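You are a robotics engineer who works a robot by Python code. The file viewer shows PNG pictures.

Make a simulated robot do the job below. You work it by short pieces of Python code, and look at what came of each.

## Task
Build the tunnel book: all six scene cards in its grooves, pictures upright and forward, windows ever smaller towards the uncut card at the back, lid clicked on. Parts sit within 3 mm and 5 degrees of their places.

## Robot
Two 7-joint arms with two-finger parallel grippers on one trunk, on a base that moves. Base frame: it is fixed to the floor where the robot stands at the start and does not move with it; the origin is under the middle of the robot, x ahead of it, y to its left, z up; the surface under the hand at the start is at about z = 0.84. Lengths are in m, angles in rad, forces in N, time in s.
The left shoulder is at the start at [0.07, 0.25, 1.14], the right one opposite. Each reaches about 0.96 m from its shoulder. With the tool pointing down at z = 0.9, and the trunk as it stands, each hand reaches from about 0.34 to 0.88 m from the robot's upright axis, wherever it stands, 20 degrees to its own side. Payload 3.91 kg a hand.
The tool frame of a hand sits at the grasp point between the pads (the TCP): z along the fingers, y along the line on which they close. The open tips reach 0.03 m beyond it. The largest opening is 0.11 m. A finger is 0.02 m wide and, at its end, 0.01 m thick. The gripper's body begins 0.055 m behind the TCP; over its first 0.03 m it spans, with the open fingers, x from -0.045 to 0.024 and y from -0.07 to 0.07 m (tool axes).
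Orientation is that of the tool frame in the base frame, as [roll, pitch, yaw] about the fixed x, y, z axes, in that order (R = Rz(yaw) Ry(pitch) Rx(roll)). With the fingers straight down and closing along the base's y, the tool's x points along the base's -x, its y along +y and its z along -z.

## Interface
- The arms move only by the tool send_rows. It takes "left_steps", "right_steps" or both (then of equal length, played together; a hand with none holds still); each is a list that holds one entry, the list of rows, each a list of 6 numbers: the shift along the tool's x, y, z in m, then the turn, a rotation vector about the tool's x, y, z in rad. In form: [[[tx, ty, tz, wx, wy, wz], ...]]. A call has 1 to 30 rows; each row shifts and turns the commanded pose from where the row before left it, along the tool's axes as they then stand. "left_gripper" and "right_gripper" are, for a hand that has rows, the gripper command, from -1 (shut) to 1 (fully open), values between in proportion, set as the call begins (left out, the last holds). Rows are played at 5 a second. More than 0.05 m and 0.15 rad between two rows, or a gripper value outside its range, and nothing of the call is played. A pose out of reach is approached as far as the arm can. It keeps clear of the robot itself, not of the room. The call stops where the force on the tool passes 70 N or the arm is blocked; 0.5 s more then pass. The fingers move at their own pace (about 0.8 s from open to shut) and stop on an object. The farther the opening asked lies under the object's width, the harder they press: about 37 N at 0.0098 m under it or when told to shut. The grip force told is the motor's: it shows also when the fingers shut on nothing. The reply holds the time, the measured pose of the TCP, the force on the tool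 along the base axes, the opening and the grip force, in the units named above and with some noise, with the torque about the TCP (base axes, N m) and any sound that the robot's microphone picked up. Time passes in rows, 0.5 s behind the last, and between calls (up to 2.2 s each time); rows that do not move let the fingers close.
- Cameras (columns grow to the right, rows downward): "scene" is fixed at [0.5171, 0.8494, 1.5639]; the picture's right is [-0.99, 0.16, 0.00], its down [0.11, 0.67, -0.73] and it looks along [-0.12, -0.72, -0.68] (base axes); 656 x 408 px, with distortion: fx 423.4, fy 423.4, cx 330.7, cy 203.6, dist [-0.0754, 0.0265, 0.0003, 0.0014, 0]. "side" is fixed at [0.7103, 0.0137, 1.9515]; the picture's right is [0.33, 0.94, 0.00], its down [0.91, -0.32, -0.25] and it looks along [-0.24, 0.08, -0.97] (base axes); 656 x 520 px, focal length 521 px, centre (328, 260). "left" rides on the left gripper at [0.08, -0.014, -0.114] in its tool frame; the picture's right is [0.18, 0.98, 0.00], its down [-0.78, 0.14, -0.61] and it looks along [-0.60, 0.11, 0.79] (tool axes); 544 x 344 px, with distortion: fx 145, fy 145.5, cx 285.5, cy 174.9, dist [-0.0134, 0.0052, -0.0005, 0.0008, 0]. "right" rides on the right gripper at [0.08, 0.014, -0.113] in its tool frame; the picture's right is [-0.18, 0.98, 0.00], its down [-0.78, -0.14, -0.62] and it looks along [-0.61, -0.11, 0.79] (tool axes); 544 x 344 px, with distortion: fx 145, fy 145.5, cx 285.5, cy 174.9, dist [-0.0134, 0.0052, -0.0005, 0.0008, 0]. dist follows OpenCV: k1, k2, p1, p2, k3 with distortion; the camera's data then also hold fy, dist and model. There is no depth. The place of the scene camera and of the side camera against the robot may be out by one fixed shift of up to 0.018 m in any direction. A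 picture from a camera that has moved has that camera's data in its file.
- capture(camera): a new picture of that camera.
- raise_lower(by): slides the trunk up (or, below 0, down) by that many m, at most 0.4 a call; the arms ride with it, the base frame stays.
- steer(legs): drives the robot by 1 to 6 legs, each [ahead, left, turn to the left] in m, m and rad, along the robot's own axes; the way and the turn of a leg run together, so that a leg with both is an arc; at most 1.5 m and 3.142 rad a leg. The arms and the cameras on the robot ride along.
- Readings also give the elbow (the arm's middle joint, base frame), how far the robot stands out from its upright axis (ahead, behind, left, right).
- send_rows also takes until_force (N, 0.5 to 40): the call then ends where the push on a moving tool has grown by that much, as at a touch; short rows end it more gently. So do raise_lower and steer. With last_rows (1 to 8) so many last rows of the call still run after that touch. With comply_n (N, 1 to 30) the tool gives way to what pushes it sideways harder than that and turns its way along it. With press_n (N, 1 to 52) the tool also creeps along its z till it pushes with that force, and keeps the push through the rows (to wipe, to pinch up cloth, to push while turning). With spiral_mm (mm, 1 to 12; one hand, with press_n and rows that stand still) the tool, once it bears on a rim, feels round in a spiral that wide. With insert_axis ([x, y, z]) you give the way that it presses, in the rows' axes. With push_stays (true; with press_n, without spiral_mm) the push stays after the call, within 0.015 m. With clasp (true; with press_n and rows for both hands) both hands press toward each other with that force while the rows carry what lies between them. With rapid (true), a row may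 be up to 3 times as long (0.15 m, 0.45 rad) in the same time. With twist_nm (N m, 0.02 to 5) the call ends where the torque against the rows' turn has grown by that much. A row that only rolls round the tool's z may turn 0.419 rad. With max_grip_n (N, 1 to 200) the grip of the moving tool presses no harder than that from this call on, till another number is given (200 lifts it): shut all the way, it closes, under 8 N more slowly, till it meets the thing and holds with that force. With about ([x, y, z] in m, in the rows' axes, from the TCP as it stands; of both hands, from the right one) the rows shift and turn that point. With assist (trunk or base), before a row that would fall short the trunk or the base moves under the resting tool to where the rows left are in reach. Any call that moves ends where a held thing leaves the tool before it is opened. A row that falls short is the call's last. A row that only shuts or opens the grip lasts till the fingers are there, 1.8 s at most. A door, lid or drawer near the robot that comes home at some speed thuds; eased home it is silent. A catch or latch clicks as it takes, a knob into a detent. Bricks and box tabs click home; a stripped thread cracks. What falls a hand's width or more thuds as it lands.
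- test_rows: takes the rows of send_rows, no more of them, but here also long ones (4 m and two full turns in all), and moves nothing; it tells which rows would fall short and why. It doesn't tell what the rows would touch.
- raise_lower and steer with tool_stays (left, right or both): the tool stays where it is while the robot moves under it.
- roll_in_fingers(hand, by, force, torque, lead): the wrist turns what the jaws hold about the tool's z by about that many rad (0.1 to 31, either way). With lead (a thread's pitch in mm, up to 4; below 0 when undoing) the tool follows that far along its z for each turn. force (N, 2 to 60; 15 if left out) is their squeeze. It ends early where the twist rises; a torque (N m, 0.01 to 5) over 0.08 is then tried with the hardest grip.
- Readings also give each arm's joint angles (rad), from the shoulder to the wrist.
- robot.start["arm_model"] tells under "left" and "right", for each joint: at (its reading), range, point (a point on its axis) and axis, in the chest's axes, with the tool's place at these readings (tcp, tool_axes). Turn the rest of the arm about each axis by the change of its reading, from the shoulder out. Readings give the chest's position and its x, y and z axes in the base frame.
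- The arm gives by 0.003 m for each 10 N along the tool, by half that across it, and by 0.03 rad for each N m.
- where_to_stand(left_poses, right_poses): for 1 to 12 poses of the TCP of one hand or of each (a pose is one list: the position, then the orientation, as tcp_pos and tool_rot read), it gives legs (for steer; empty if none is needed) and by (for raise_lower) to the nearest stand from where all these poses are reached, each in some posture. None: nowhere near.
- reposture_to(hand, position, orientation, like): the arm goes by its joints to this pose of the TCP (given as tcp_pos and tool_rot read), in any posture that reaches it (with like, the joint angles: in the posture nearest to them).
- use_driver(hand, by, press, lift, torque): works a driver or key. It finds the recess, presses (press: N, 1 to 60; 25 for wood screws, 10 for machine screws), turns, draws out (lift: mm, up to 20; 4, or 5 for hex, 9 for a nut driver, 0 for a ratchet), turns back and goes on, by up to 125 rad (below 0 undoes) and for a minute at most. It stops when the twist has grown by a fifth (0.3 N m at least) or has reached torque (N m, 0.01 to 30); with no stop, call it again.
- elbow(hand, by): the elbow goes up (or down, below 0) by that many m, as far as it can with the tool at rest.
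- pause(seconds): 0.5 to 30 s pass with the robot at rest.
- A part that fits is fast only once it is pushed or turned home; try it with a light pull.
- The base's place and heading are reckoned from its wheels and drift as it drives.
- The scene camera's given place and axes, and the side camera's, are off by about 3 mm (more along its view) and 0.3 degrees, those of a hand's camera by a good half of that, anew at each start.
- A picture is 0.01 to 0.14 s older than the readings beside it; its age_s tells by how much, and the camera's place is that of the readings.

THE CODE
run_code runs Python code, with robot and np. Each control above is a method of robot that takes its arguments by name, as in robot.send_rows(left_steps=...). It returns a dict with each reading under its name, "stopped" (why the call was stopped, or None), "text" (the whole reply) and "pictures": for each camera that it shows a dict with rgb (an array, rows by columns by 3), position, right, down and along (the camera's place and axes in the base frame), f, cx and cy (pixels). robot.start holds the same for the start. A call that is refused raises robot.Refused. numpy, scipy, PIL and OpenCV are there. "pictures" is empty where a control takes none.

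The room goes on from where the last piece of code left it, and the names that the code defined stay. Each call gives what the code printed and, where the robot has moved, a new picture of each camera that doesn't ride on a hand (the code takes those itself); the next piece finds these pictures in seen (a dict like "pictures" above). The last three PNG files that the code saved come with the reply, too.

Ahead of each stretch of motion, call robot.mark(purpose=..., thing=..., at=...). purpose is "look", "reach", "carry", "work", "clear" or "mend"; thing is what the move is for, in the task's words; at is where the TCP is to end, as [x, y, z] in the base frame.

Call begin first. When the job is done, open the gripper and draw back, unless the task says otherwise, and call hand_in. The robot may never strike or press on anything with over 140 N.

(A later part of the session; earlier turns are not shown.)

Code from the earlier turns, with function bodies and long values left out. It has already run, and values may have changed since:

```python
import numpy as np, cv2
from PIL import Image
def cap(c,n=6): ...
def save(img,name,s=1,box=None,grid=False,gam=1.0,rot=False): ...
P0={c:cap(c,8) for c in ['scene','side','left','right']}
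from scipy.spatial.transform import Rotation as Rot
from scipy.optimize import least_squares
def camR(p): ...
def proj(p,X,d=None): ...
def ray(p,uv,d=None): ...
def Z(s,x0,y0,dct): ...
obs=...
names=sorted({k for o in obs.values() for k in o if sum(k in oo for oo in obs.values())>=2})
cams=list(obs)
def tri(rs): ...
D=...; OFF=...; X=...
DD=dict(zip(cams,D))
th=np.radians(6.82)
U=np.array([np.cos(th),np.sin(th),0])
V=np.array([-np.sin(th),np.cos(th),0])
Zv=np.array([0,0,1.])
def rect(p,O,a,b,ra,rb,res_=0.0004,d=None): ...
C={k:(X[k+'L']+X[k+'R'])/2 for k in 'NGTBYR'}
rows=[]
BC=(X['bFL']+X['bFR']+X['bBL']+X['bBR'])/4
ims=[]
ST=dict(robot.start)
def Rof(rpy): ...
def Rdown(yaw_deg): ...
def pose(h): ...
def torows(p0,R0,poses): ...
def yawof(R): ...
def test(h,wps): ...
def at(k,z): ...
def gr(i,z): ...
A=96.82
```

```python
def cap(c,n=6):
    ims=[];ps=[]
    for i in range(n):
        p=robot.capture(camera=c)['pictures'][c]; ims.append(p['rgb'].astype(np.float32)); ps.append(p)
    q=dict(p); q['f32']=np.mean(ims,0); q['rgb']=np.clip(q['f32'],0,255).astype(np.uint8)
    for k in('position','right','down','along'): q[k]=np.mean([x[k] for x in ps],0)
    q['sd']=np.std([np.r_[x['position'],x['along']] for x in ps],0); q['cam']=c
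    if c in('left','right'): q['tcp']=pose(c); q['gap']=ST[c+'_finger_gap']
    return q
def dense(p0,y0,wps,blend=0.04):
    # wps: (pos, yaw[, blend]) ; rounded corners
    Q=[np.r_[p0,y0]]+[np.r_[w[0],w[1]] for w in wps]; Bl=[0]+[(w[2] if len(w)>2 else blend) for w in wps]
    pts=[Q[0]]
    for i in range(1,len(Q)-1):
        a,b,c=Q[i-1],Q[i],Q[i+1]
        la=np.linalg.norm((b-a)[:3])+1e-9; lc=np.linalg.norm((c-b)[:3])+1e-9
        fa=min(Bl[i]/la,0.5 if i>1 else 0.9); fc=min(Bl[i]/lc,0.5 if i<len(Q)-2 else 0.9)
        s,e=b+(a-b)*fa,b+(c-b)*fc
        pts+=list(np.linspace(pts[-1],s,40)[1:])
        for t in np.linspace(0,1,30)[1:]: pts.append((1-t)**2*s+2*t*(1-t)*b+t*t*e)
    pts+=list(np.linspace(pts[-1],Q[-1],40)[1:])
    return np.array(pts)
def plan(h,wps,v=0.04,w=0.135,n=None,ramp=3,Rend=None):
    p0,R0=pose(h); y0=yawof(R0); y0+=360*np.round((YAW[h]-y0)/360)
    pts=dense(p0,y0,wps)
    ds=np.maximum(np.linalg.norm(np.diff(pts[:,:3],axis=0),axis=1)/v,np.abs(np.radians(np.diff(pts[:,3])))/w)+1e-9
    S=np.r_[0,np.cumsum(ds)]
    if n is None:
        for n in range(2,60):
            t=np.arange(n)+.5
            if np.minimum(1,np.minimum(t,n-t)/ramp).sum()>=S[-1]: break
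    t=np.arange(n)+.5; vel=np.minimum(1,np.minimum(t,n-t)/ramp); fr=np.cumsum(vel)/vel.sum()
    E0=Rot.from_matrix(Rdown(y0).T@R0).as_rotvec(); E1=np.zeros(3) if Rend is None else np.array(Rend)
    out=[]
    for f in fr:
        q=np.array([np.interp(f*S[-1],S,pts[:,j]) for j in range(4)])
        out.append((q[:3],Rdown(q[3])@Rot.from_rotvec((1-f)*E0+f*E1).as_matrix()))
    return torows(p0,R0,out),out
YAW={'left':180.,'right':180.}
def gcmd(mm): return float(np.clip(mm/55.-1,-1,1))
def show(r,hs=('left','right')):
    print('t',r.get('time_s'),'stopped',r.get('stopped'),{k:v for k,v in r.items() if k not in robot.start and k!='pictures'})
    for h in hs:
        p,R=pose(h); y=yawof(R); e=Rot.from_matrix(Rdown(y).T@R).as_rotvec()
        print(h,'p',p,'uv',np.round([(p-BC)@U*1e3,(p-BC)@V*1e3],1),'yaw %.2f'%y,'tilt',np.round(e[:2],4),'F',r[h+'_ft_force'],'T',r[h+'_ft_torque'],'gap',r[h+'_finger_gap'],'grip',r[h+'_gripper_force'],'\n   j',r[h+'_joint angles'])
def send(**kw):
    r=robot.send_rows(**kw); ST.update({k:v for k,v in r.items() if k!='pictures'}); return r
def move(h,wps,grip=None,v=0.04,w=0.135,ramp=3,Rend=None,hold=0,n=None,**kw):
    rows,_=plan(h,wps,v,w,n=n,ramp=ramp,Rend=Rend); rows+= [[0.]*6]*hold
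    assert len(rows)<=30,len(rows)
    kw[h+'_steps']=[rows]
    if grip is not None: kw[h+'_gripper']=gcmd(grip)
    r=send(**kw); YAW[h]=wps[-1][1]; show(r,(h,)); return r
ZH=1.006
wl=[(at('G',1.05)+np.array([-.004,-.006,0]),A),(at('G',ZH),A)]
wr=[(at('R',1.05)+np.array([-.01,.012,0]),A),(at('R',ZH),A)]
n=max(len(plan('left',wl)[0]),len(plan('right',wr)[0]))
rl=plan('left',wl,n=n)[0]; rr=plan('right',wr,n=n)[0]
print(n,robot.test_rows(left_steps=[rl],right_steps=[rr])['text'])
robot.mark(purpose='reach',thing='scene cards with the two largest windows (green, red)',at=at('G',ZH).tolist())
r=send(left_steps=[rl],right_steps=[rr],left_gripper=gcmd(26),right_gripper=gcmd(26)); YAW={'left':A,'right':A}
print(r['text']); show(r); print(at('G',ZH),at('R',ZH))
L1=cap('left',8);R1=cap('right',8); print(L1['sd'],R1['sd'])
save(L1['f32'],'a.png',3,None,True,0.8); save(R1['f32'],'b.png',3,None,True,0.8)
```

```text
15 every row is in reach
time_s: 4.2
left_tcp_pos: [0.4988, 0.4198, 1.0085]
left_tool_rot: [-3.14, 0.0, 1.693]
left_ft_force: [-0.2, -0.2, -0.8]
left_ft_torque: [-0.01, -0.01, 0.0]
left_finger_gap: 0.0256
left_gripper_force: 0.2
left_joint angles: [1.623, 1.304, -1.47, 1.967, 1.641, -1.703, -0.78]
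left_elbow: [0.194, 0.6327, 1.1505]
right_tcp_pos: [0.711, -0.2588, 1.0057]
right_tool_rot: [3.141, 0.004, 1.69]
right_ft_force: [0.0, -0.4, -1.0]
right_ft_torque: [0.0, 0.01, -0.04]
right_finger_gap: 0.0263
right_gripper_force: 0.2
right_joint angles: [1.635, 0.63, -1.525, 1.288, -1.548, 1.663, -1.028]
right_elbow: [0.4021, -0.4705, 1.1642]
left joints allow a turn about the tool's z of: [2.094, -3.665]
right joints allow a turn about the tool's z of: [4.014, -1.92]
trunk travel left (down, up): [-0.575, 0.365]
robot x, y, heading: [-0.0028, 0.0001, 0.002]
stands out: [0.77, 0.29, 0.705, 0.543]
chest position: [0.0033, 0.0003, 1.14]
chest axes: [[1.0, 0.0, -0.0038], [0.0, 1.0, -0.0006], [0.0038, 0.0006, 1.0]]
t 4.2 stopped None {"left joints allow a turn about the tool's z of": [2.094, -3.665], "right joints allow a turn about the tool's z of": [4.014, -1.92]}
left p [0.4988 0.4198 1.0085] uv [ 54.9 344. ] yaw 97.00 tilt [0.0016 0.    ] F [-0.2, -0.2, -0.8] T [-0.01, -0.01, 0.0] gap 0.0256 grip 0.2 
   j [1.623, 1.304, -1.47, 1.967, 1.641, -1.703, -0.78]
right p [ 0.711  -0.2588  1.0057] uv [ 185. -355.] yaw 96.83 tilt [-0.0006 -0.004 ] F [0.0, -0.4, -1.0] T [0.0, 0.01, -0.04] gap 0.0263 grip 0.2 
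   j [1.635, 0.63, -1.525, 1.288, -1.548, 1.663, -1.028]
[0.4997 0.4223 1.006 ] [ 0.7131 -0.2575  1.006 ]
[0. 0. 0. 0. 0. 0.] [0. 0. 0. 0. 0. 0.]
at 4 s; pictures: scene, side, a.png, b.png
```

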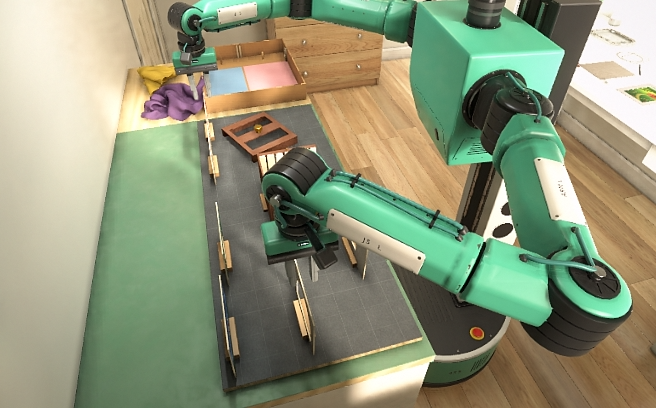

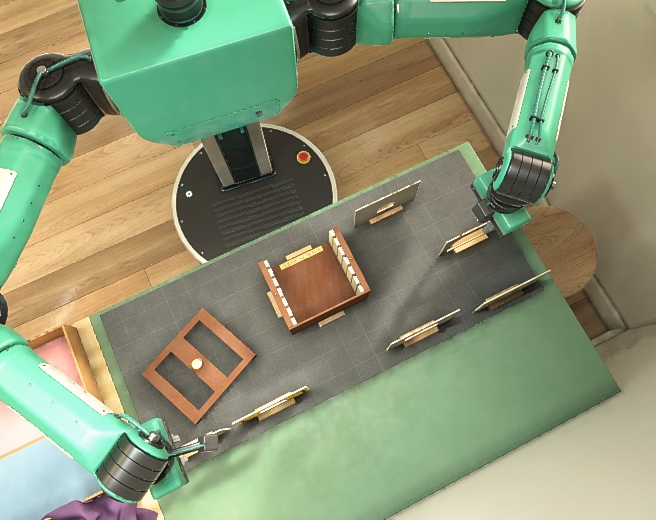

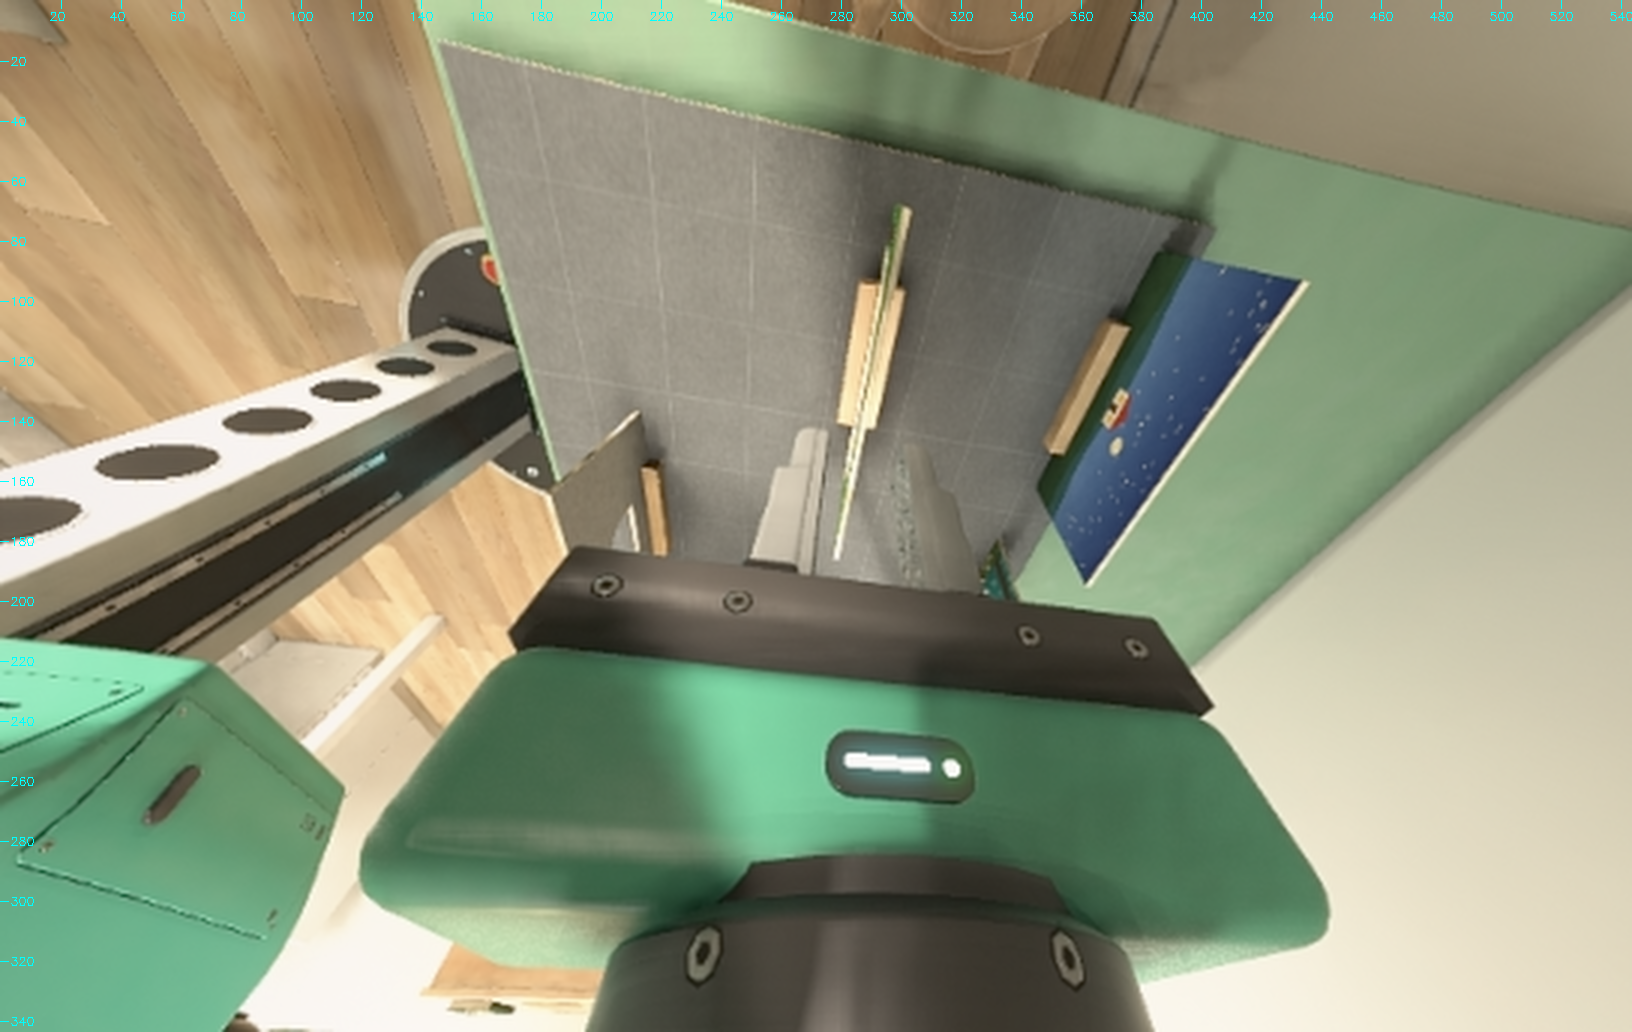

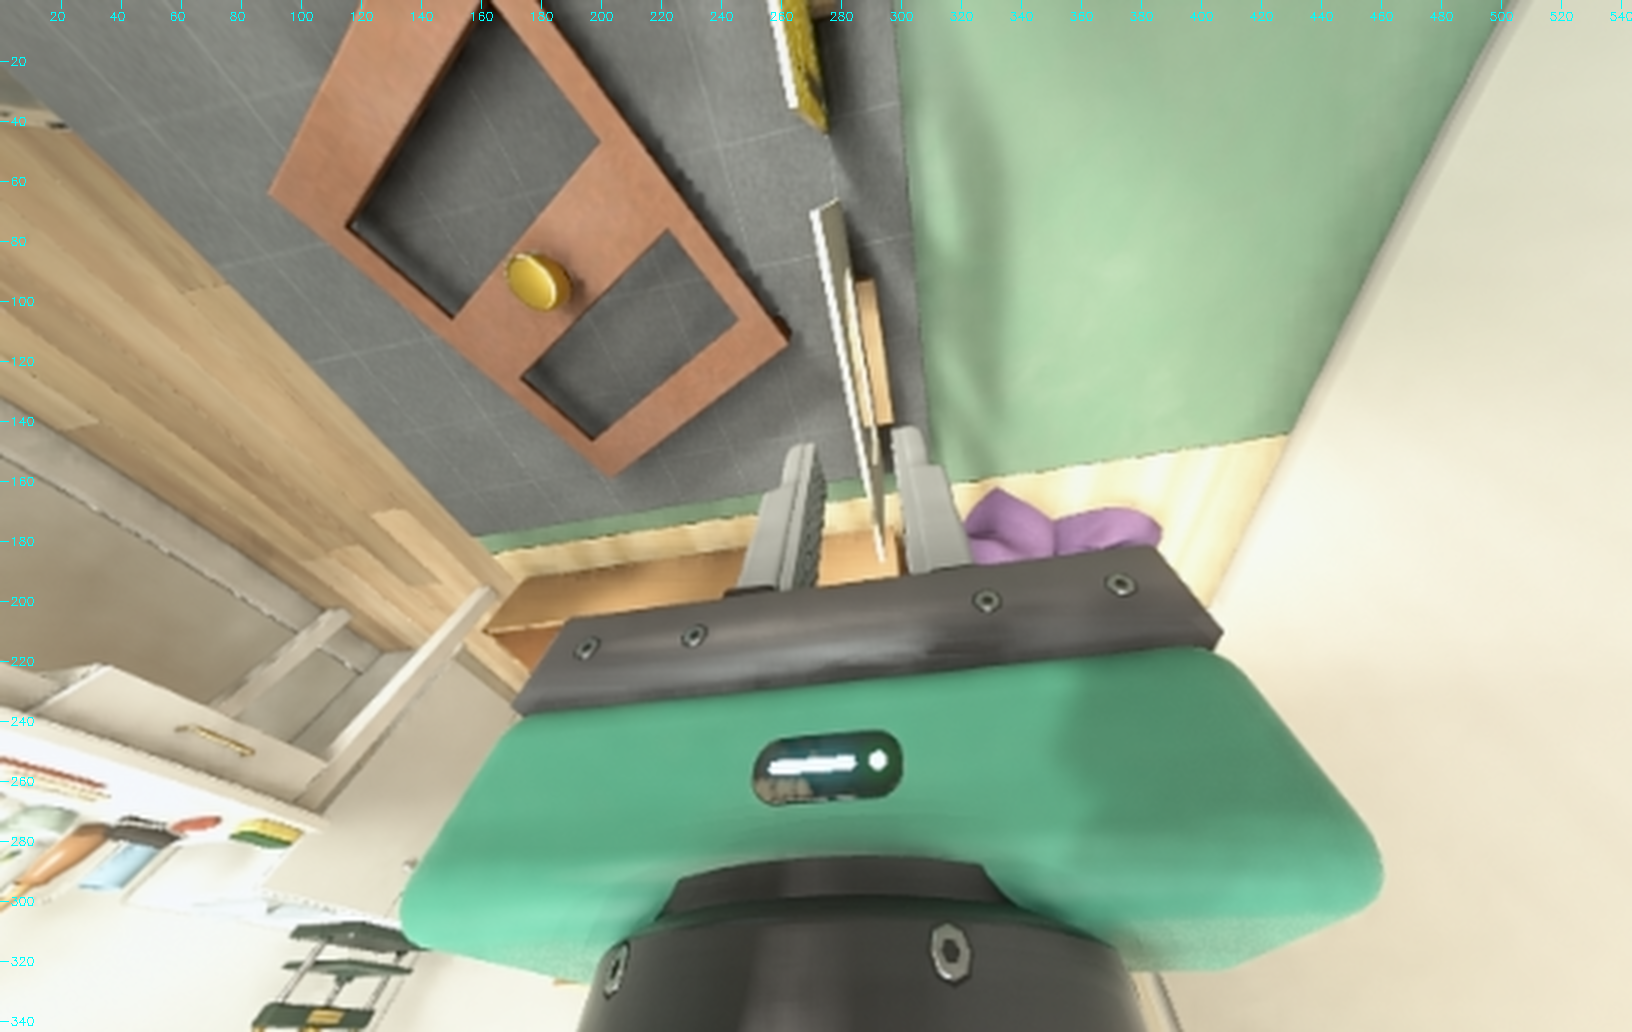

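```python
MT={}
for h,q in (('left',L1),('right',R1)):
    p0=np.array(robot.start[h+'_tcp_pos']);R0=Rof(robot.start[h+'_tool_rot'])
    p1,R1_=pose(h)
    print(h,R0.T@(P0[h]['position']-p0),R1_.T@(q['position']-p1))
    print(R0.T@camR(P0[h]));print(R1_.T@camR(q))
def overlay(p,segs,name,s,box,d=None,gam=0.8,pts=()):
    x0,y0,x1,y1=box
    im=cv2.resize(np.ascontiguousarray(p['f32'][y0:y1,x0:x1].astype(np.float32)),None,fx=s,fy=s,interpolation=cv2.INTER_LANCZOS4)
    im=np.ascontiguousarray((255*(np.clip(im,0,255)/255.)**gam).astype(np.uint8))
    for sg in segs:
        a,b=sg[:2]; col=sg[2] if len(sg)>2 else (255,0,255)
        uv=proj(p,np.linspace(a,b,12),d); uv=((uv-[x0,y0]+.5)*s-.5)
        if np.abs(uv).max()<2e4: cv2.polylines(im,[np.round(uv*16).astype(np.int32)],False,col,1,cv2.LINE_AA,4)
    for q in pts:
        uv=((proj(p,q,d)[0]-[x0,y0]+.5)*s-.5); cv2.circle(im,(int(uv[0]),int(uv[1])),3,(255,0,0),1,cv2.LINE_AA)
    st=10
    for x in range((x0//st+1)*st,x1,st):
        Xp=int((x-x0+.5)*s); cv2.line(im,(Xp,0),(Xp,8),(0,255,255),1); cv2.putText(im,str(x),(Xp-12,20),0,0.4,(0,255,255),1)
    for y in range((y0//st+1)*st,y1,st):
        Y=int((y-y0+.5)*s); cv2.line(im,(0,Y),(8,Y),(0,255,255),1); cv2.putText(im,str(y),(10,Y+4),0,0.4,(0,255,255),1)
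    if name: Image.fromarray(im).save(name)
    return im
def cardsegs(c,R=None,w=0.152,hh=0.097):
    u,v,z=(U,V,Zv) if R is None else R
    a,b=c-v*w/2,c+v*w/2
    return [(a,b),(a,a-z*hh),(b,b-z*hh),(a-z*hh,b-z*hh)]
def fingersegs(h,gap=None,tcp=None):
    p,R=pose(h) if tcp is None else tcp; g=ST[h+'_finger_gap'] if gap is None else gap; o=[]
    for sy in(-1,1):
        f=lambda x,y,z:p+R@np.array([x,y*sy,z])
        o+=[(f(.01,g/2,.03),f(.01,g/2,-.03),(0,255,255)),(f(.01,g/2,.03),f(-.01,g/2,.03),(0,255,255)),(f(.01,g/2,.03),f(.01,g/2+.01,.03),(0,255,255))]
    return o
a=overlay(L1,cardsegs(at('G',.951))+fingersegs('left'),None,9,(240,58,335,200))
b=overlay(R1,cardsegs(at('R',.951))+fingersegs('right'),None,9,(235,58,330,200))
Image.fromarray(np.hstack([a,b])).save('a.png')
```

```text
left [ 0.0795 -0.0144 -0.1152] [ 0.0788 -0.0145 -0.1124]
[[ 0.1799 -0.7762 -0.6042]
 [ 0.9837  0.1407  0.1121]
 [-0.002  -0.6145  0.7889]]
[[ 0.1783 -0.7762 -0.6047]
 [ 0.984   0.1407  0.1096]
 [ 0.     -0.6145  0.7889]]
right [ 0.0783  0.0133 -0.1142] [ 0.0774  0.0152 -0.113 ]
[[-0.177  -0.7759 -0.6055]
 [ 0.9842 -0.1398 -0.1086]
 [-0.0004 -0.6152  0.7884]]
[[-0.1781 -0.7759 -0.6052]
 [ 0.984  -0.1399 -0.1101]
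 [ 0.0008 -0.6151  0.7885]]
at 4 s; pictures: a.png
```

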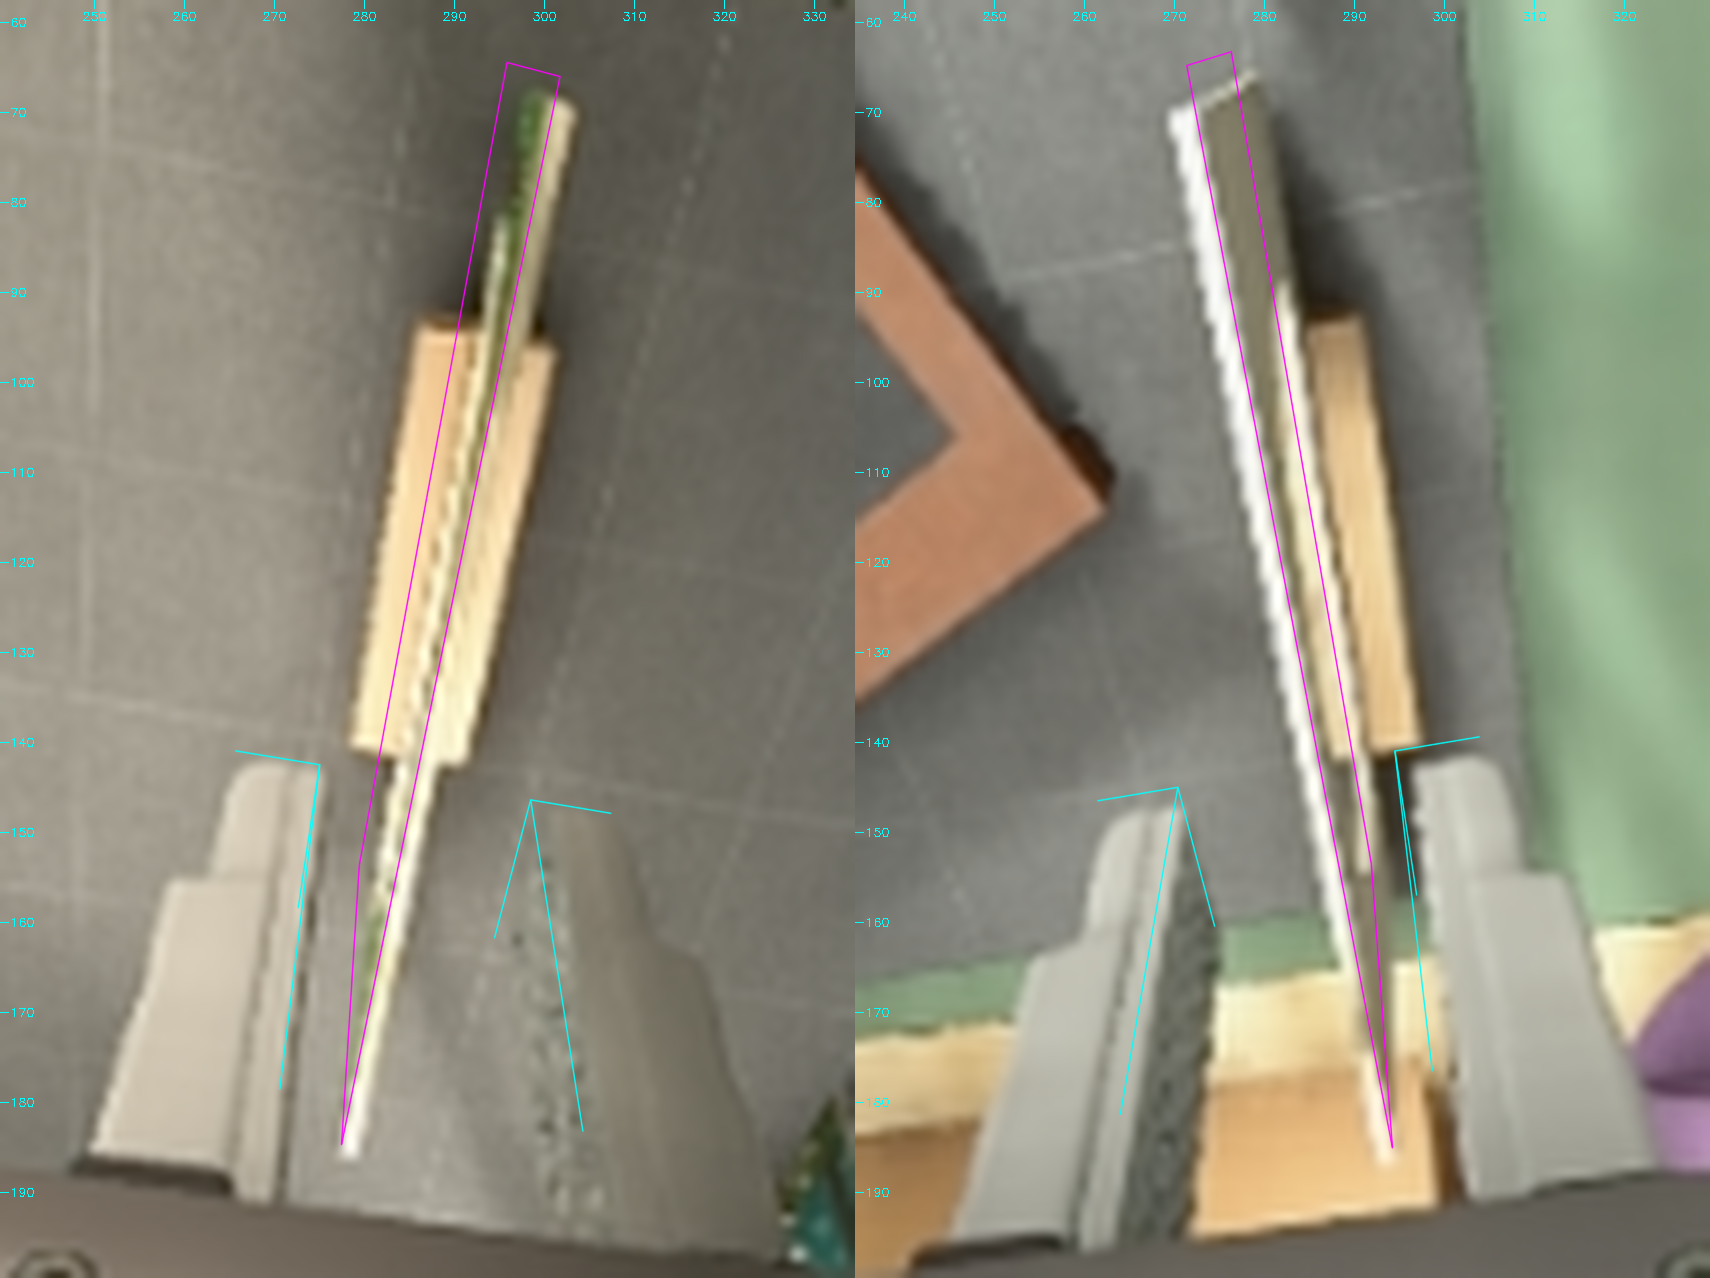

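```python
S1=cap('side',8); C1=cap('scene',8)
for c in P0: P0[c]['cam']=c
O=np.r_[BC[:2],0.854]
ims=[]
for p in (S1,P0['left'],L1):
    im=rect(p,O,-V,-U,(-0.5,0.5),(-0.25,0.2),0.0007,DD[p['cam']]).astype(np.float32)
    g=im.mean(2); hp=g-cv2.GaussianBlur(g,(0,0),6)
    im=np.clip(im*0.6+hp[...,None]*5+30,0,255).astype(np.uint8)
    for t in range(-450,451,50):
        x=int((t/1000+.5)/.0007); cv2.line(im,(x,0),(x,10),(0,255,255),1); cv2.putText(im,str(-t),(x-10,22),0,0.4,(0,255,255),1)
    for t in range(-200,200,50):
        x=int((t/1000+.25)/.0007); cv2.line(im,(0,x),(10,x),(0,255,255),1); cv2.putText(im,str(-t),(12,x+4),0,0.4,(0,255,255),1)
    ims.append(im)
Image.fromarray(np.vstack(ims[:2])).save('a.png')
```

```text
at 4 s; pictures: a.png
```

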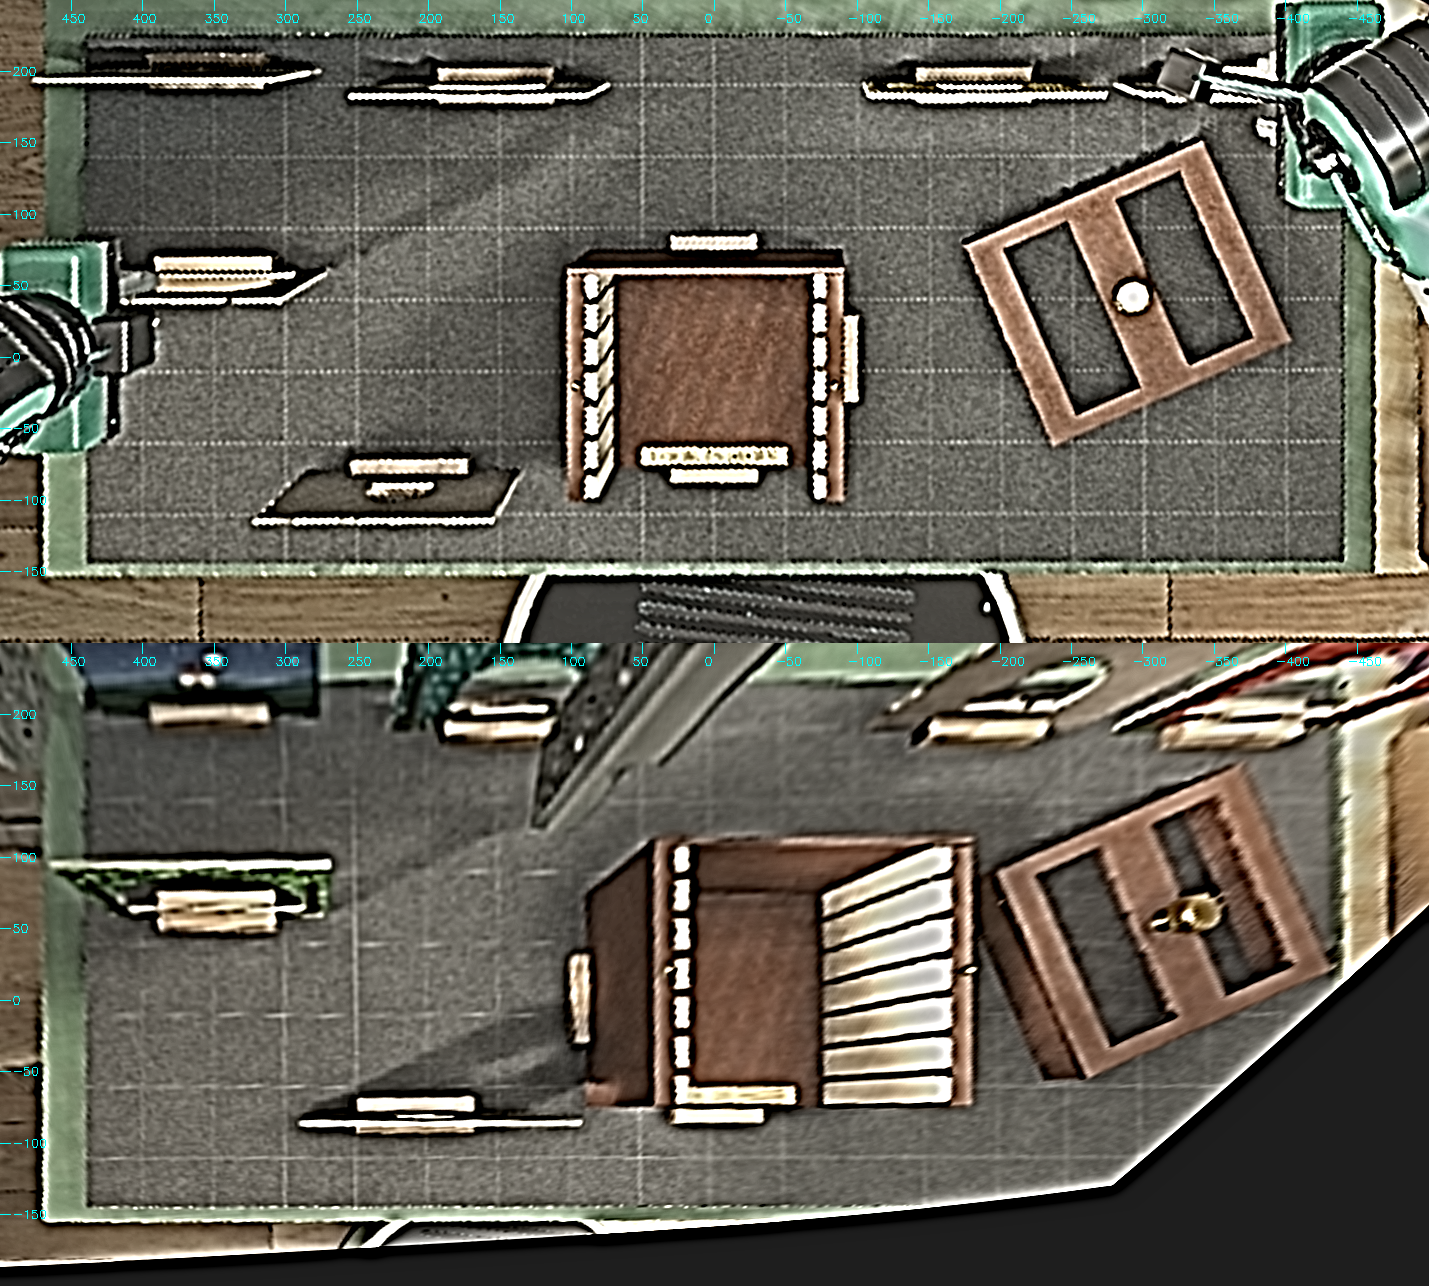

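```python
from scipy.ndimage import map_coordinates
OFF=-0.5
def lin(p):
    if 'g' not in p: p['g']=p['f32'].mean(2).astype(np.float64)
    return p['g']
def samp(img,uv): return map_coordinates(img,[uv[...,1],uv[...,0]],order=1,mode='nearest')
def handmask(p,uv):
    c=p['cam']; H,W=p['f32'].shape[:2]
    ok=(uv[:,0]>5)&(uv[:,0]<W-6)&(uv[:,1]>5)&(uv[:,1]<H-6)
    if c=='left': ok&=uv[:,1]<172+(uv[:,0]-190)*0.125
    if c=='right': ok&=uv[:,1]<172-(uv[:,0]-385)*0.125
    return ok
# frame: Fp=[x,y,yaw,zmat,scale]
Fp=np.array([BC[0],BC[1],th,0.854,1.0])
def W2B(q,F=None):
    F=Fp if F is None else F; q=np.atleast_2d(q); c,s=np.cos(F[2]),np.sin(F[2])
    return np.c_[F[0]+c*q[:,0]-s*q[:,1],F[1]+s*q[:,0]+c*q[:,1],F[3]+q[:,2]]
def B2W(X_,F=None):
    F=Fp if F is None else F; X_=np.atleast_2d(X_); c,s=np.cos(F[2]),np.sin(F[2]); d=X_[:,:2]-F[:2]
    return np.c_[c*d[:,0]+s*d[:,1],-s*d[:,0]+c*d[:,1],X_[:,2]-F[3]]
GP=[];GT=[]
for u in np.arange(-0.11,0.2,0.05):
    for v in np.arange(-0.425,0.43,0.05):
        for e in(-.011,.011): GP.append([u,v+e,0]);GT.append([0,1,0])
for v in np.arange(-0.4,0.41,0.05):
    for u in np.arange(-0.135,0.22,0.05):
        for e in(-.011,.011):
            if -0.14<u+e<0.218: GP.append([u+e,v,0]);GT.append([1,0,0])
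GP=np.array(GP);GT=np.array(GT,float)
def gridmeas(p,d,rng=2.5):
    Xb=W2B(GP); front=((Xb-p['position'])@p['along'])>0.08
    uv=proj(p,Xb,d); ok=front&handmask(p,uv); out=[]
    offs=np.arange(-rng-2,rng+2.01,0.25); g=lin(p)
    for i in np.where(ok)[0]:
        cv_=proj(p,W2B(GP[i]+np.linspace(-.01,.01,15)[:,None]*GT[i]),d); t=cv_[-1]-cv_[0]; L=np.linalg.norm(t)
        if L<4: continue
        t/=L; n=np.array([-t[1],t[0]]); q=cv_[:,None,:]+offs[None,:,None]*n
        raw=samp(g,q); pr=raw.mean(0)
        col=np.stack([samp(p['f32'][...,k],q[::3,::4]) for k in range(3)],-1)
        if ((col.max(-1)-col.min(-1))/(col.mean(-1)+1)).max()>0.27 or raw.max()-raw.min()>55: continue
        sc=pr[6:-6]-0.5*(pr[:-12]+pr[12:]); j=np.argmax(sc)
        if j<1 or j>len(sc)-2 or sc[j]<2.0 or abs(pr[j]-pr[j+12])>1.2*sc[j]: continue
        o=offs[j+6]+0.25*0.5*(sc[j-1]-sc[j+1])/(sc[j-1]-2*sc[j]+sc[j+1])
        out.append((i,uv[i]+o*n,n))
    return np.array([o[0] for o in out],int),np.array([o[1] for o in out]).reshape(-1,2),np.array([o[2] for o in out]).reshape(-1,2)
VIEWS={'S0':P0['side'],'C0':P0['scene'],'L0':P0['left'],'R0':P0['right'],'S1':S1,'C1':C1,'L1':L1,'R1':R1}
DD={c:DD[c].copy() for c in cams}
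VC={}  # per-view extra pose error
def dv(p): return DD[p['cam']]+VC.get(id(p),0)
def gridBA(iters=2,rng=2.5,sv=(0.0002,0.0004),ssc=1e-5):
    global Fp
    for it in range(iters):
        M={k:gridmeas(p,dv(p),rng) for k,p in VIEWS.items()}
        hv=[k for k,p in VIEWS.items() if p['cam'] in('left','right')]
        def res(x,rep=False):
            D_=dict(zip(cams,x[:24].reshape(4,6)));F=x[24:29];E=dict(zip(hv,x[29:].reshape(-1,6)));r=[]
            for k,p in VIEWS.items():
                i,uv,n=M[k]
                if len(i)==0: continue
                e=((proj(p,W2B(GP[i]*F[4],F),D_[p['cam']]+E.get(k,0))-uv)*n).sum(1); r.append(e/0.2)
                if rep: print(k,len(i),'mad %.2f'%(1.48*np.median(np.abs(e))),np.round(E.get(k,np.zeros(1))*1e3,2))
            for c in cams: r.append(D_[c]/(np.array([.01]*3+[.004]*3) if c in('side','scene') else np.array([.0012]*3+[.003]*3)))
            r.append([(F[4]-1)/ssc])
            for k in hv: r.append(E[k]/np.array([sv[0]]*3+[sv[1]]*3))
            return np.concatenate(r)
        x0=np.r_[np.concatenate([DD[c] for c in cams]),Fp,np.concatenate([VC.get(id(VIEWS[k]),np.zeros(6)) for k in hv])]
        nprior=24+1+6*len(hv)
        def rob(x):
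            r=res(x); a=r[:-nprior]; return np.r_[np.sign(a)*np.sqrt(4*np.log1p(a*a/4)),r[-nprior:]]
        s=least_squares(rob,x0,x_scale=1e-3)
        for c,dd in zip(cams,s.x[:24].reshape(4,6)): DD[c]=dd
        Fp=s.x[24:29]
        for k,e in zip(hv,s.x[29:].reshape(-1,6)): VC[id(VIEWS[k])]=e
    res(s.x,True); sd=np.sqrt(np.diag(np.linalg.inv(s.jac.T@s.jac)))
    for i,c in enumerate(cams): print(c,np.round(DD[c]*1e3,2),np.round(sd[6*i:6*i+6]*1e3,2))
    print('F',Fp,np.degrees(Fp[2]),sd[24:29]*1e3,'cost',s.cost)
gridBA(3)
```

```text
S0 177 mad 0.09 [0.]
C0 139 mad 0.12 [0.]
L0 133 mad 0.18 [-0.17 -0.21  0.06  0.26 -0.15  0.21]
R0 115 mad 0.14 [ 0.14 -0.06  0.23 -0.01  0.23  0.15]
S1 245 mad 0.10 [0.]
C1 126 mad 0.12 [0.]
L1 76 mad 0.13 [ 0.11  0.19 -0.08 -0.27  0.1  -0.16]
R1 50 mad 0.10 [-0.16  0.04 -0.25  0.02 -0.2  -0.16]
side [ 6.15  0.27 -3.48  0.89  0.68 -1.58] [0.83 1.18 0.84 1.02 0.7  0.62]
scene [  0.45   6.69 -10.11  -0.25  -2.54  -0.46] [0.79 0.78 0.67 0.47 0.75 0.6 ]
left [-2.39 -0.7  -0.62 -0.12 -2.85  2.57] [0.38 0.62 0.71 1.08 0.74 0.65]
right [-0.95 -1.   -0.65  0.8   1.6  -0.92] [0.28 0.62 0.71 1.   0.59 0.64]
F [0.4839 0.0709 0.1203 0.8523 1.    ] 6.892187281803599 [0.2006 0.202  0.6196 0.8556 0.01  ] cost 292.45986046987133
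at 4 s; pictures: none, as the robot has not moved
```

```python
MLOG={'left':[],'right':[]}
def logm(h,p,R,q): MLOG[h].append((R.T@(q['position']-p),Rot.from_matrix(R.T@camR(q))))
for h,q in (('left',L1),('right',R1)):
    logm(h,np.array(robot.start[h+'_tcp_pos']),Rof(robot.start[h+'_tool_rot']),P0[h]); logm(h,*pose(h),q)
MN={'left':np.array([0.08,-0.014,-0.114]),'right':np.array([0.08,0.014,-0.113])}
def mountR(h): return Rot.concatenate([m[1] for m in MLOG[h]]).mean().as_matrix()
def tcpcam(q):
    h=q['cam']; R=camR(q)@mountR(h).T; return q['position']-R@MN[h],R
for q in (P0['left'],P0['right'],L1,R1):
    p,R=tcpcam(q); y=yawof(R); print(q['cam'],p,round(y,2),Rot.from_matrix(Rdown(y).T@R).as_rotvec())
def setUV():
    global U,V,A
    U=np.array([np.cos(Fp[2]),np.sin(Fp[2]),0]);V=np.array([-np.sin(Fp[2]),np.cos(Fp[2]),0]);A=90+np.degrees(Fp[2])
setUV()
# re-triangulate picked points with the calibrated cameras
obs['L1']=Z(9,240,58,dict(GL=(562,102),GR=(350,1161))); obs['L1'].update(Z(3,0,0,dict(BL=(1306,282),BR=(1088,584),NL=(553,491),NLb=(638,412))))
obs['R1']=Z(9,235,58,dict(RL=(1181-855,110),RR=(1386-855,1163))); obs['R1'].update(Z(3,0,0,dict(l3=(790,342),l2=(612,478),l1=(269,192),YR=(793,108))))
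VW={'side':P0['side'],'scene':P0['scene'],'left':P0['left'],'right':P0['right'],'L1':L1,'R1':R1}
XW={}
for n in names:
    vs=[c for c in obs if n in obs[c]]
    s=least_squares(lambda x:np.concatenate([proj(VW[c],x,dv(VW[c]))[0]-obs[c][n] for c in vs]),X[n],loss='soft_l1',f_scale=0.4)
    X[n]=s.x; XW[n]=B2W(s.x)[0]; print(n,np.round(XW[n]*1e3,1),np.round(s.fun,1))
C={k:(X[k+'L']+X[k+'R'])/2 for k in 'NGTBYR'}
for k in C: print(k,np.round(B2W(C[k])[0]*1e3,1),np.linalg.norm(X[k+'L']-X[k+'R']))
a=overlay(L1,cardsegs(C['G'])+fingersegs('left',tcp=tcpcam(L1)),None,9,(240,58,335,200),dv(L1))
b=overlay(R1,cardsegs(C['R'])+fingersegs('right',tcp=tcpcam(R1)),None,9,(235,58,330,200),dv(R1))
Image.fromarray(np.hstack([a,b])).save('a.png')
```

```text
left [0.4544 0.3523 1.178 ] -179.99 [ 0.0016 -0.0008  0.    ]
right [ 0.5757 -0.0626  1.1298] 180.0 [ 0.001  -0.0002  0.    ]
left [0.4983 0.4185 1.0069] 96.96 [ 0.0026 -0.0002  0.    ]
right [ 0.7124 -0.2612  1.0057] 96.8 [-0.     -0.0038 -0.    ]
BL [196.8 425.8  99. ] [-0.2 -0.  -0.3 -0.3  0.   0.1 -0.1 -0.3]
BR [196.2 274.8 100. ] [ 0.5 -0.2 -0.   0.1  0.1 -0.2 -0.2 -0.  -0.   0.7]
BRb [199.9 274.7   5.1] [ 0.1 -0.3 -0.1  0.2]
GL [ 56.3 421.2  99.3] [-0.1 -0.1  0.1  0.   0.  -0.1  0.1  0. ]
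GR [ 56.2 269.1 100.3] [ 0.4  0.1 -0.3 -0.1 -0.1 -0.2 -0.3 -0.1]
NL [-83.6 286.2  97.8] [-0.2  0.6  0.1  1.5 -0.   0.3 -0.9  0.2]
NLb [-80.2 284.8   1.4] [-0.1 -0.4 -0.2 -0.1  0.2 -0.1]
NR [-84.6 133.9  97.4] [-0.   0.3 -0.3 -0.6  0.7 -0.4]
RL [ 186.1 -279.3   98.9] [-0.  -0.  -0.1 -0.2  0.1 -0.1]
RR [ 185.9 -426.7  102.9] [-0.2  0.1  0.   0.6 -0.3 -0.2]
TL [185.7 226.   99.5] [ 0.1 -0.5 -0.1  0.5 -0.2 -0.1]
TR [186.1  74.1  99.8] [ 0.3  0.1  0.1 -0.1 -0.1 -0.1]
YL [ 186.4 -104.6   97.4] [-0.3  0.1  0.  -0.1  0.5 -0. ]
YR [ 185.9 -255.6   99.2] [ 0.5 -0.1 -0.1 -0.2 -0.2  0.1  0.1  0. ]
bBL [74.3 88.3 90.7] [ 0.   0.  -0.2 -0.2  0.2 -0.1 -0.  -0.1]
bBLb [73.5 88.3  2.4] [ 0.3  0.2 -0.3  0.5]
bBR [ 74.2 -88.5  90.6] [ 0.1 -0.6 -0.3  0.   0.1  0.1 -0.3 -0. ]
bFL [-74.5  88.   87.7] [ 0.3  0.3 -0.1 -0.2]
bFLb [-74.   88.8   1.5] [ 0.  0. -0.  0.]
bFR [-74.6 -88.8  89.5] [-0.1 -0.1  0.   0.1]
kn [  47.9 -284.1   43.5] [ 0.  -0.2  0.1  0.3 -0.   0.2 -0.2  0.1]
l1 [ -55.8 -232.5   25.4] [ 0.1  0.   0.5  0.4 -0.9 -0.1 -0.2  0.2]
l2 [  16.  -395.3   24.8] [ 0.1  0.3  0.6 -0.2  0.3 -0.2 -0.2  0.5 -0.2  0.1]
l3 [ 152.7 -334.5   24.3] [-0.2  0.   0.   0.4  0.3  0.3  0.2  0.8 -0.6  0.2]
l4 [  80.1 -172.    25.4] [-0.4  0.1  0.2 -0.1  0.1  0.1  0.4 -0.1]
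pL [-0.  82.2 94. ] [ 0.2 -0.1  0.4 -0.8  0.3  0.1 -0.2  0.1]
pR [ -0.2 -83.5  93.8] [ 0.2 -0.  -0.3 -0.2  0.1  0.1 -0.2 -0.2]
N [-84.1 210.   97.6] 0.15232355457414132
G [ 56.3 345.2  99.8] 0.15206489797737133
T [185.9 150.1  99.7] 0.15187798679992923
B [196.5 350.3  99.5] 0.1510561762964173
Y [ 186.2 -180.1   98.3] 0.15104831151034068
R [ 186.  -353.   100.9] 0.14742733281362203
at 4 s; pictures: a.png
```

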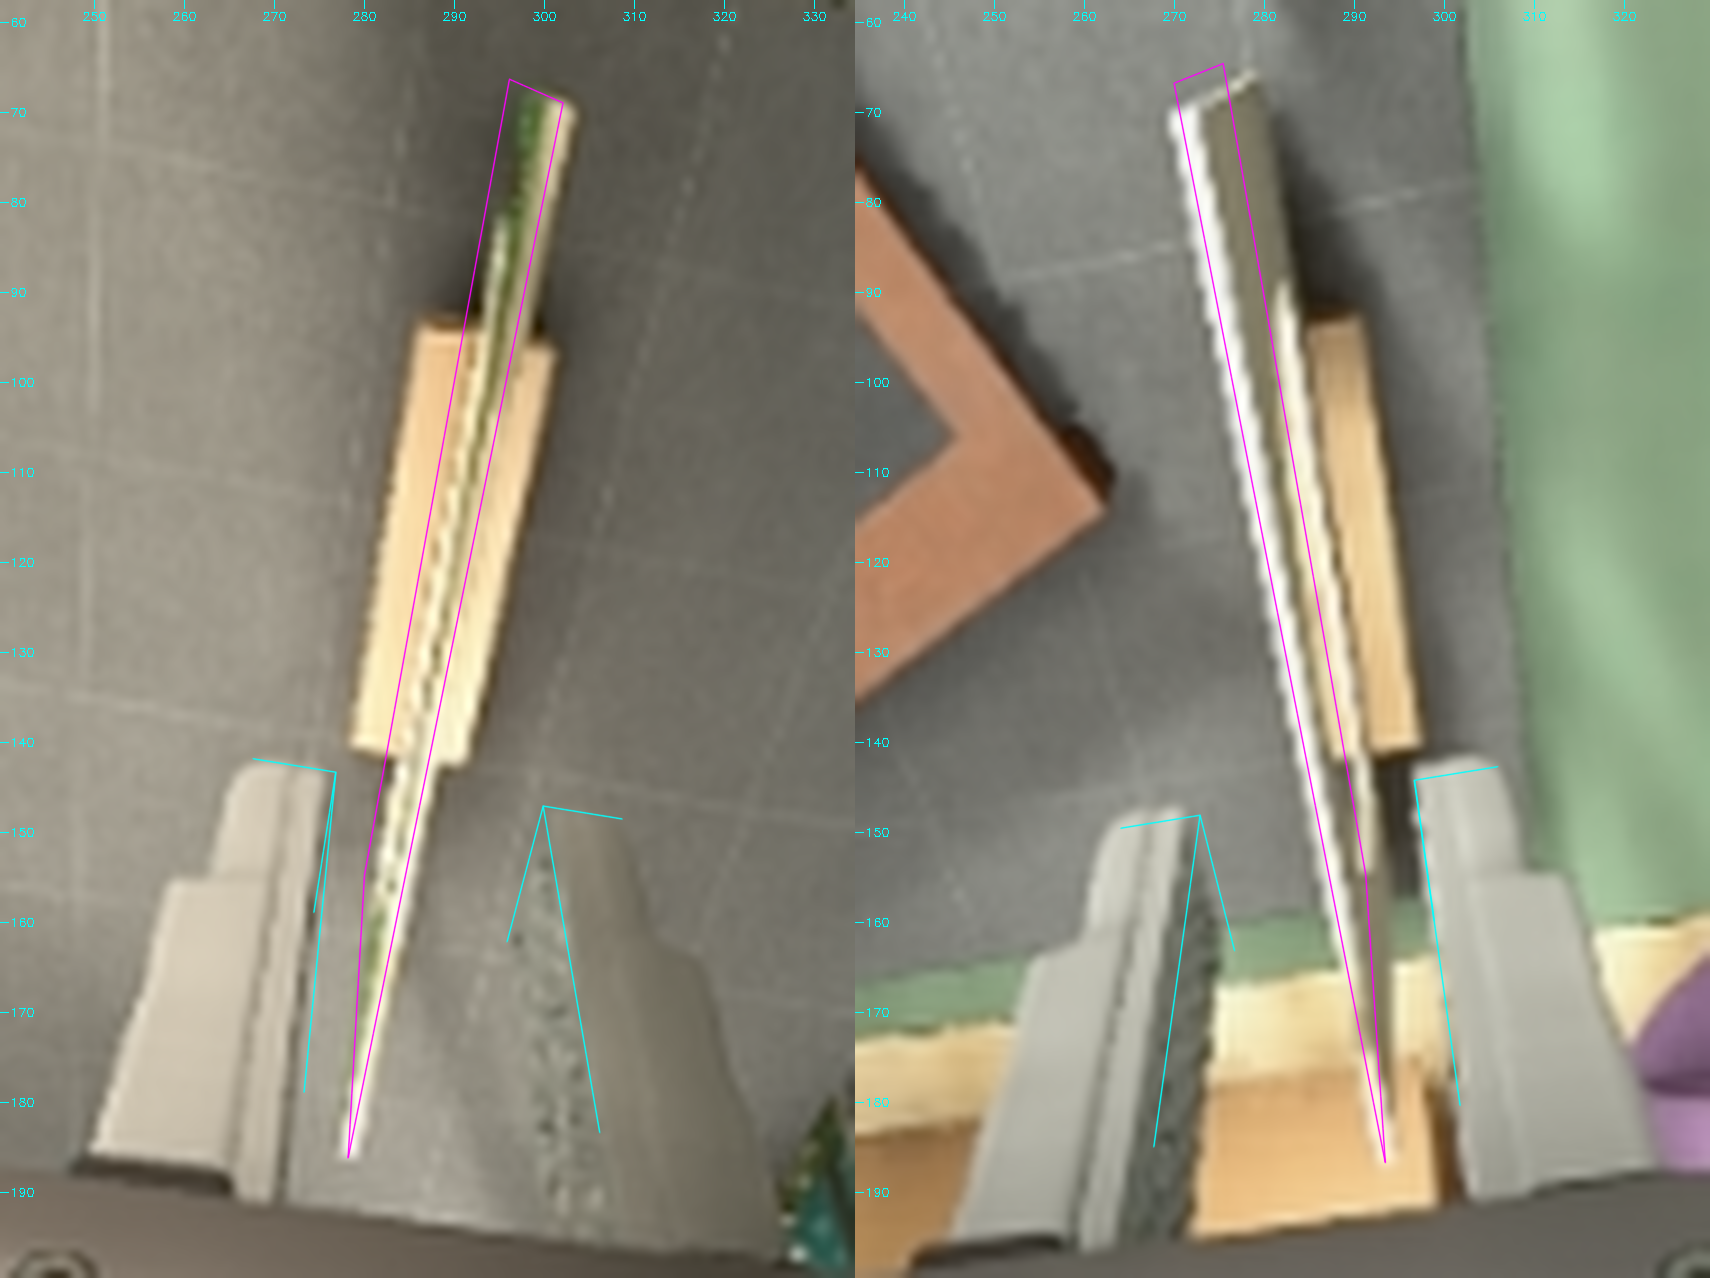

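```python
def wb(u,v,z): return W2B(np.array([u,v,z])/1e3)[0]   # work mm -> base
CUR={}
def look(h,n=6,log=True):
    q=cap(h,n)
    if log: logm(h,*pose(h),q)
    p,R=tcpcam(q); CUR[h]=(p,R); y=yawof(R)
    print(h,'cam-tcp W',np.round(B2W(p)[0]*1e3,1),'read W',np.round(B2W(ST[h+'_tcp_pos'])[0]*1e3,1),'yaw-A %.2f'%((y-A+90)%180-90),'tilt',np.round(Rot.from_matrix(Rdown(y).T@R).as_rotvec()[:2]*1e3,1))
    return q
def rawpose(h): return np.array(ST[h+'_tcp_pos'],float),Rof(ST[h+'_tool_rot'])
def logm(h,p,R,q):
    p,R=rawpose(h); MLOG[h].append((R.T@(q['position']-p),Rot.from_matrix(R.T@camR(q))))
def pose(h):   # steadier pose, from the hand camera's given place
    q=robot.capture(camera=h)['pictures'][h]; q['cam']=h; return tcpcam(q)
def cap(c,n=6):
    ims=[]
    for i in range(n):
        p=robot.capture(camera=c)['pictures'][c]; ims.append(p['rgb'].astype(np.float32))
    q=dict(p); q['f32']=np.mean(ims,0); q['cam']=c
    if c in('left','right'): q['gap']=ST[c+'_finger_gap']
    return q
def show(r,hs=('left','right')):
    print('t',r.get('time_s'),'stopped',r.get('stopped'),{k:v for k,v in r.items() if k not in robot.start and k!='pictures' and 'allow a turn' not in k})
    for h in hs:
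        p,R=pose(h); y=yawof(R); e=Rot.from_matrix(Rdown(y).T@R).as_rotvec()
        print(h,'W',np.round(B2W(p)[0]*1e3,1),'read',np.round(B2W(r[h+'_tcp_pos'])[0]*1e3,1),'yaw-A %.2f'%((y-A+90)%180-90),'tilt',np.round(e[:2]*1e3,1),'F',r[h+'_ft_force'],'T',r[h+'_ft_torque'],'gap',r[h+'_finger_gap'],'grip',r[h+'_gripper_force'],'j6,7',r[h+'_joint angles'][5:])
# finger corners in the tool frame (plane x=+10 mm)
def intool(q,uv,x=0.01):
    c,v=ray(q,uv,DD[q['cam']]); p,R=tcpcam(q); c=R.T@(c-p); v=v@R
    return np.round((c+v*((x-c[0])/v[:,0])[:,None])*1e3,1)
print(intool(L1,list(Z(9,240,58,dict(a=(168,880),b=(700,960),c=(213,878),d=(640,945),e=(280,762),f=(580,808))).values())))
print(intool(R1,list(Z(9,235,58,dict(a=(1033-855,957),b=(1565-855,874),c=(1085-855,940),d=(1521-855,872),e=(1150-855,810),f=(1450-855,757))).values())))
ZG=109.5
robot.mark(purpose='reach',thing='green scene card (largest window)',at=wb(60,345,ZG).tolist())
r=move('left',[(wb(60.5,345,140),A),(wb(60.5,345,ZG),A)],v=0.015,ramp=2)
r=send(left_steps=[[[0.]*6]],left_gripper=-1); show(r,('left',))
L2=look('left')
overlay(L2,fingersegs('left',tcp=tcpcam(L2)),'a.png',7,(230,40,350,200),DD['left']);
```

```text
[[ 10.  -28.7   0.4]
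 [ 10.   27.2   0.6]
 [ 10.  -24.4   2.1]
 [ 10.   20.8   1.8]
 [ 10.  -19.7  30.7]
 [ 10.   17.5  31.5]]
[[ 10.  -29.5   3.4]
 [ 10.   27.2   3.7]
 [ 10.  -24.    5.2]
 [ 10.   22.9   5.4]
 [ 10.  -19.6  33.5]
 [ 10.   18.   34.5]]
t 5.7 stopped None {}
left W [ 59.5 347.4 111.2] read [ 61.2 348.5 108.9] yaw-A 0.05 tilt [ 1.  -0.5] F [-1.2, -0.1, 1.5] T [0.03, 0.04, -0.01] gap 0.0256 grip 0.1 j6,7 [-1.614, -0.796]
t 6.3 stopped None {'left_mean force': [0.19, 0.06, -0.09], 'right_mean force': [-0.18, -0.11, -0.12]}
left W [ 60.1 348.  111.5] read [ 60.  346.8 110.9] yaw-A 0.04 tilt [ 1.9 -1.1] F [0.2, -0.6, 0.2] T [0.01, -0.05, -0.02] gap 0.0015 grip 37.1 j6,7 [-1.616, -0.796]
left cam-tcp W [ 60.1 348.1 111.5] read W [ 60.  346.8 110.9] yaw-A 0.06 tilt [ 1.8 -0.8]
at 6 s; pictures: scene, side, a.png
```

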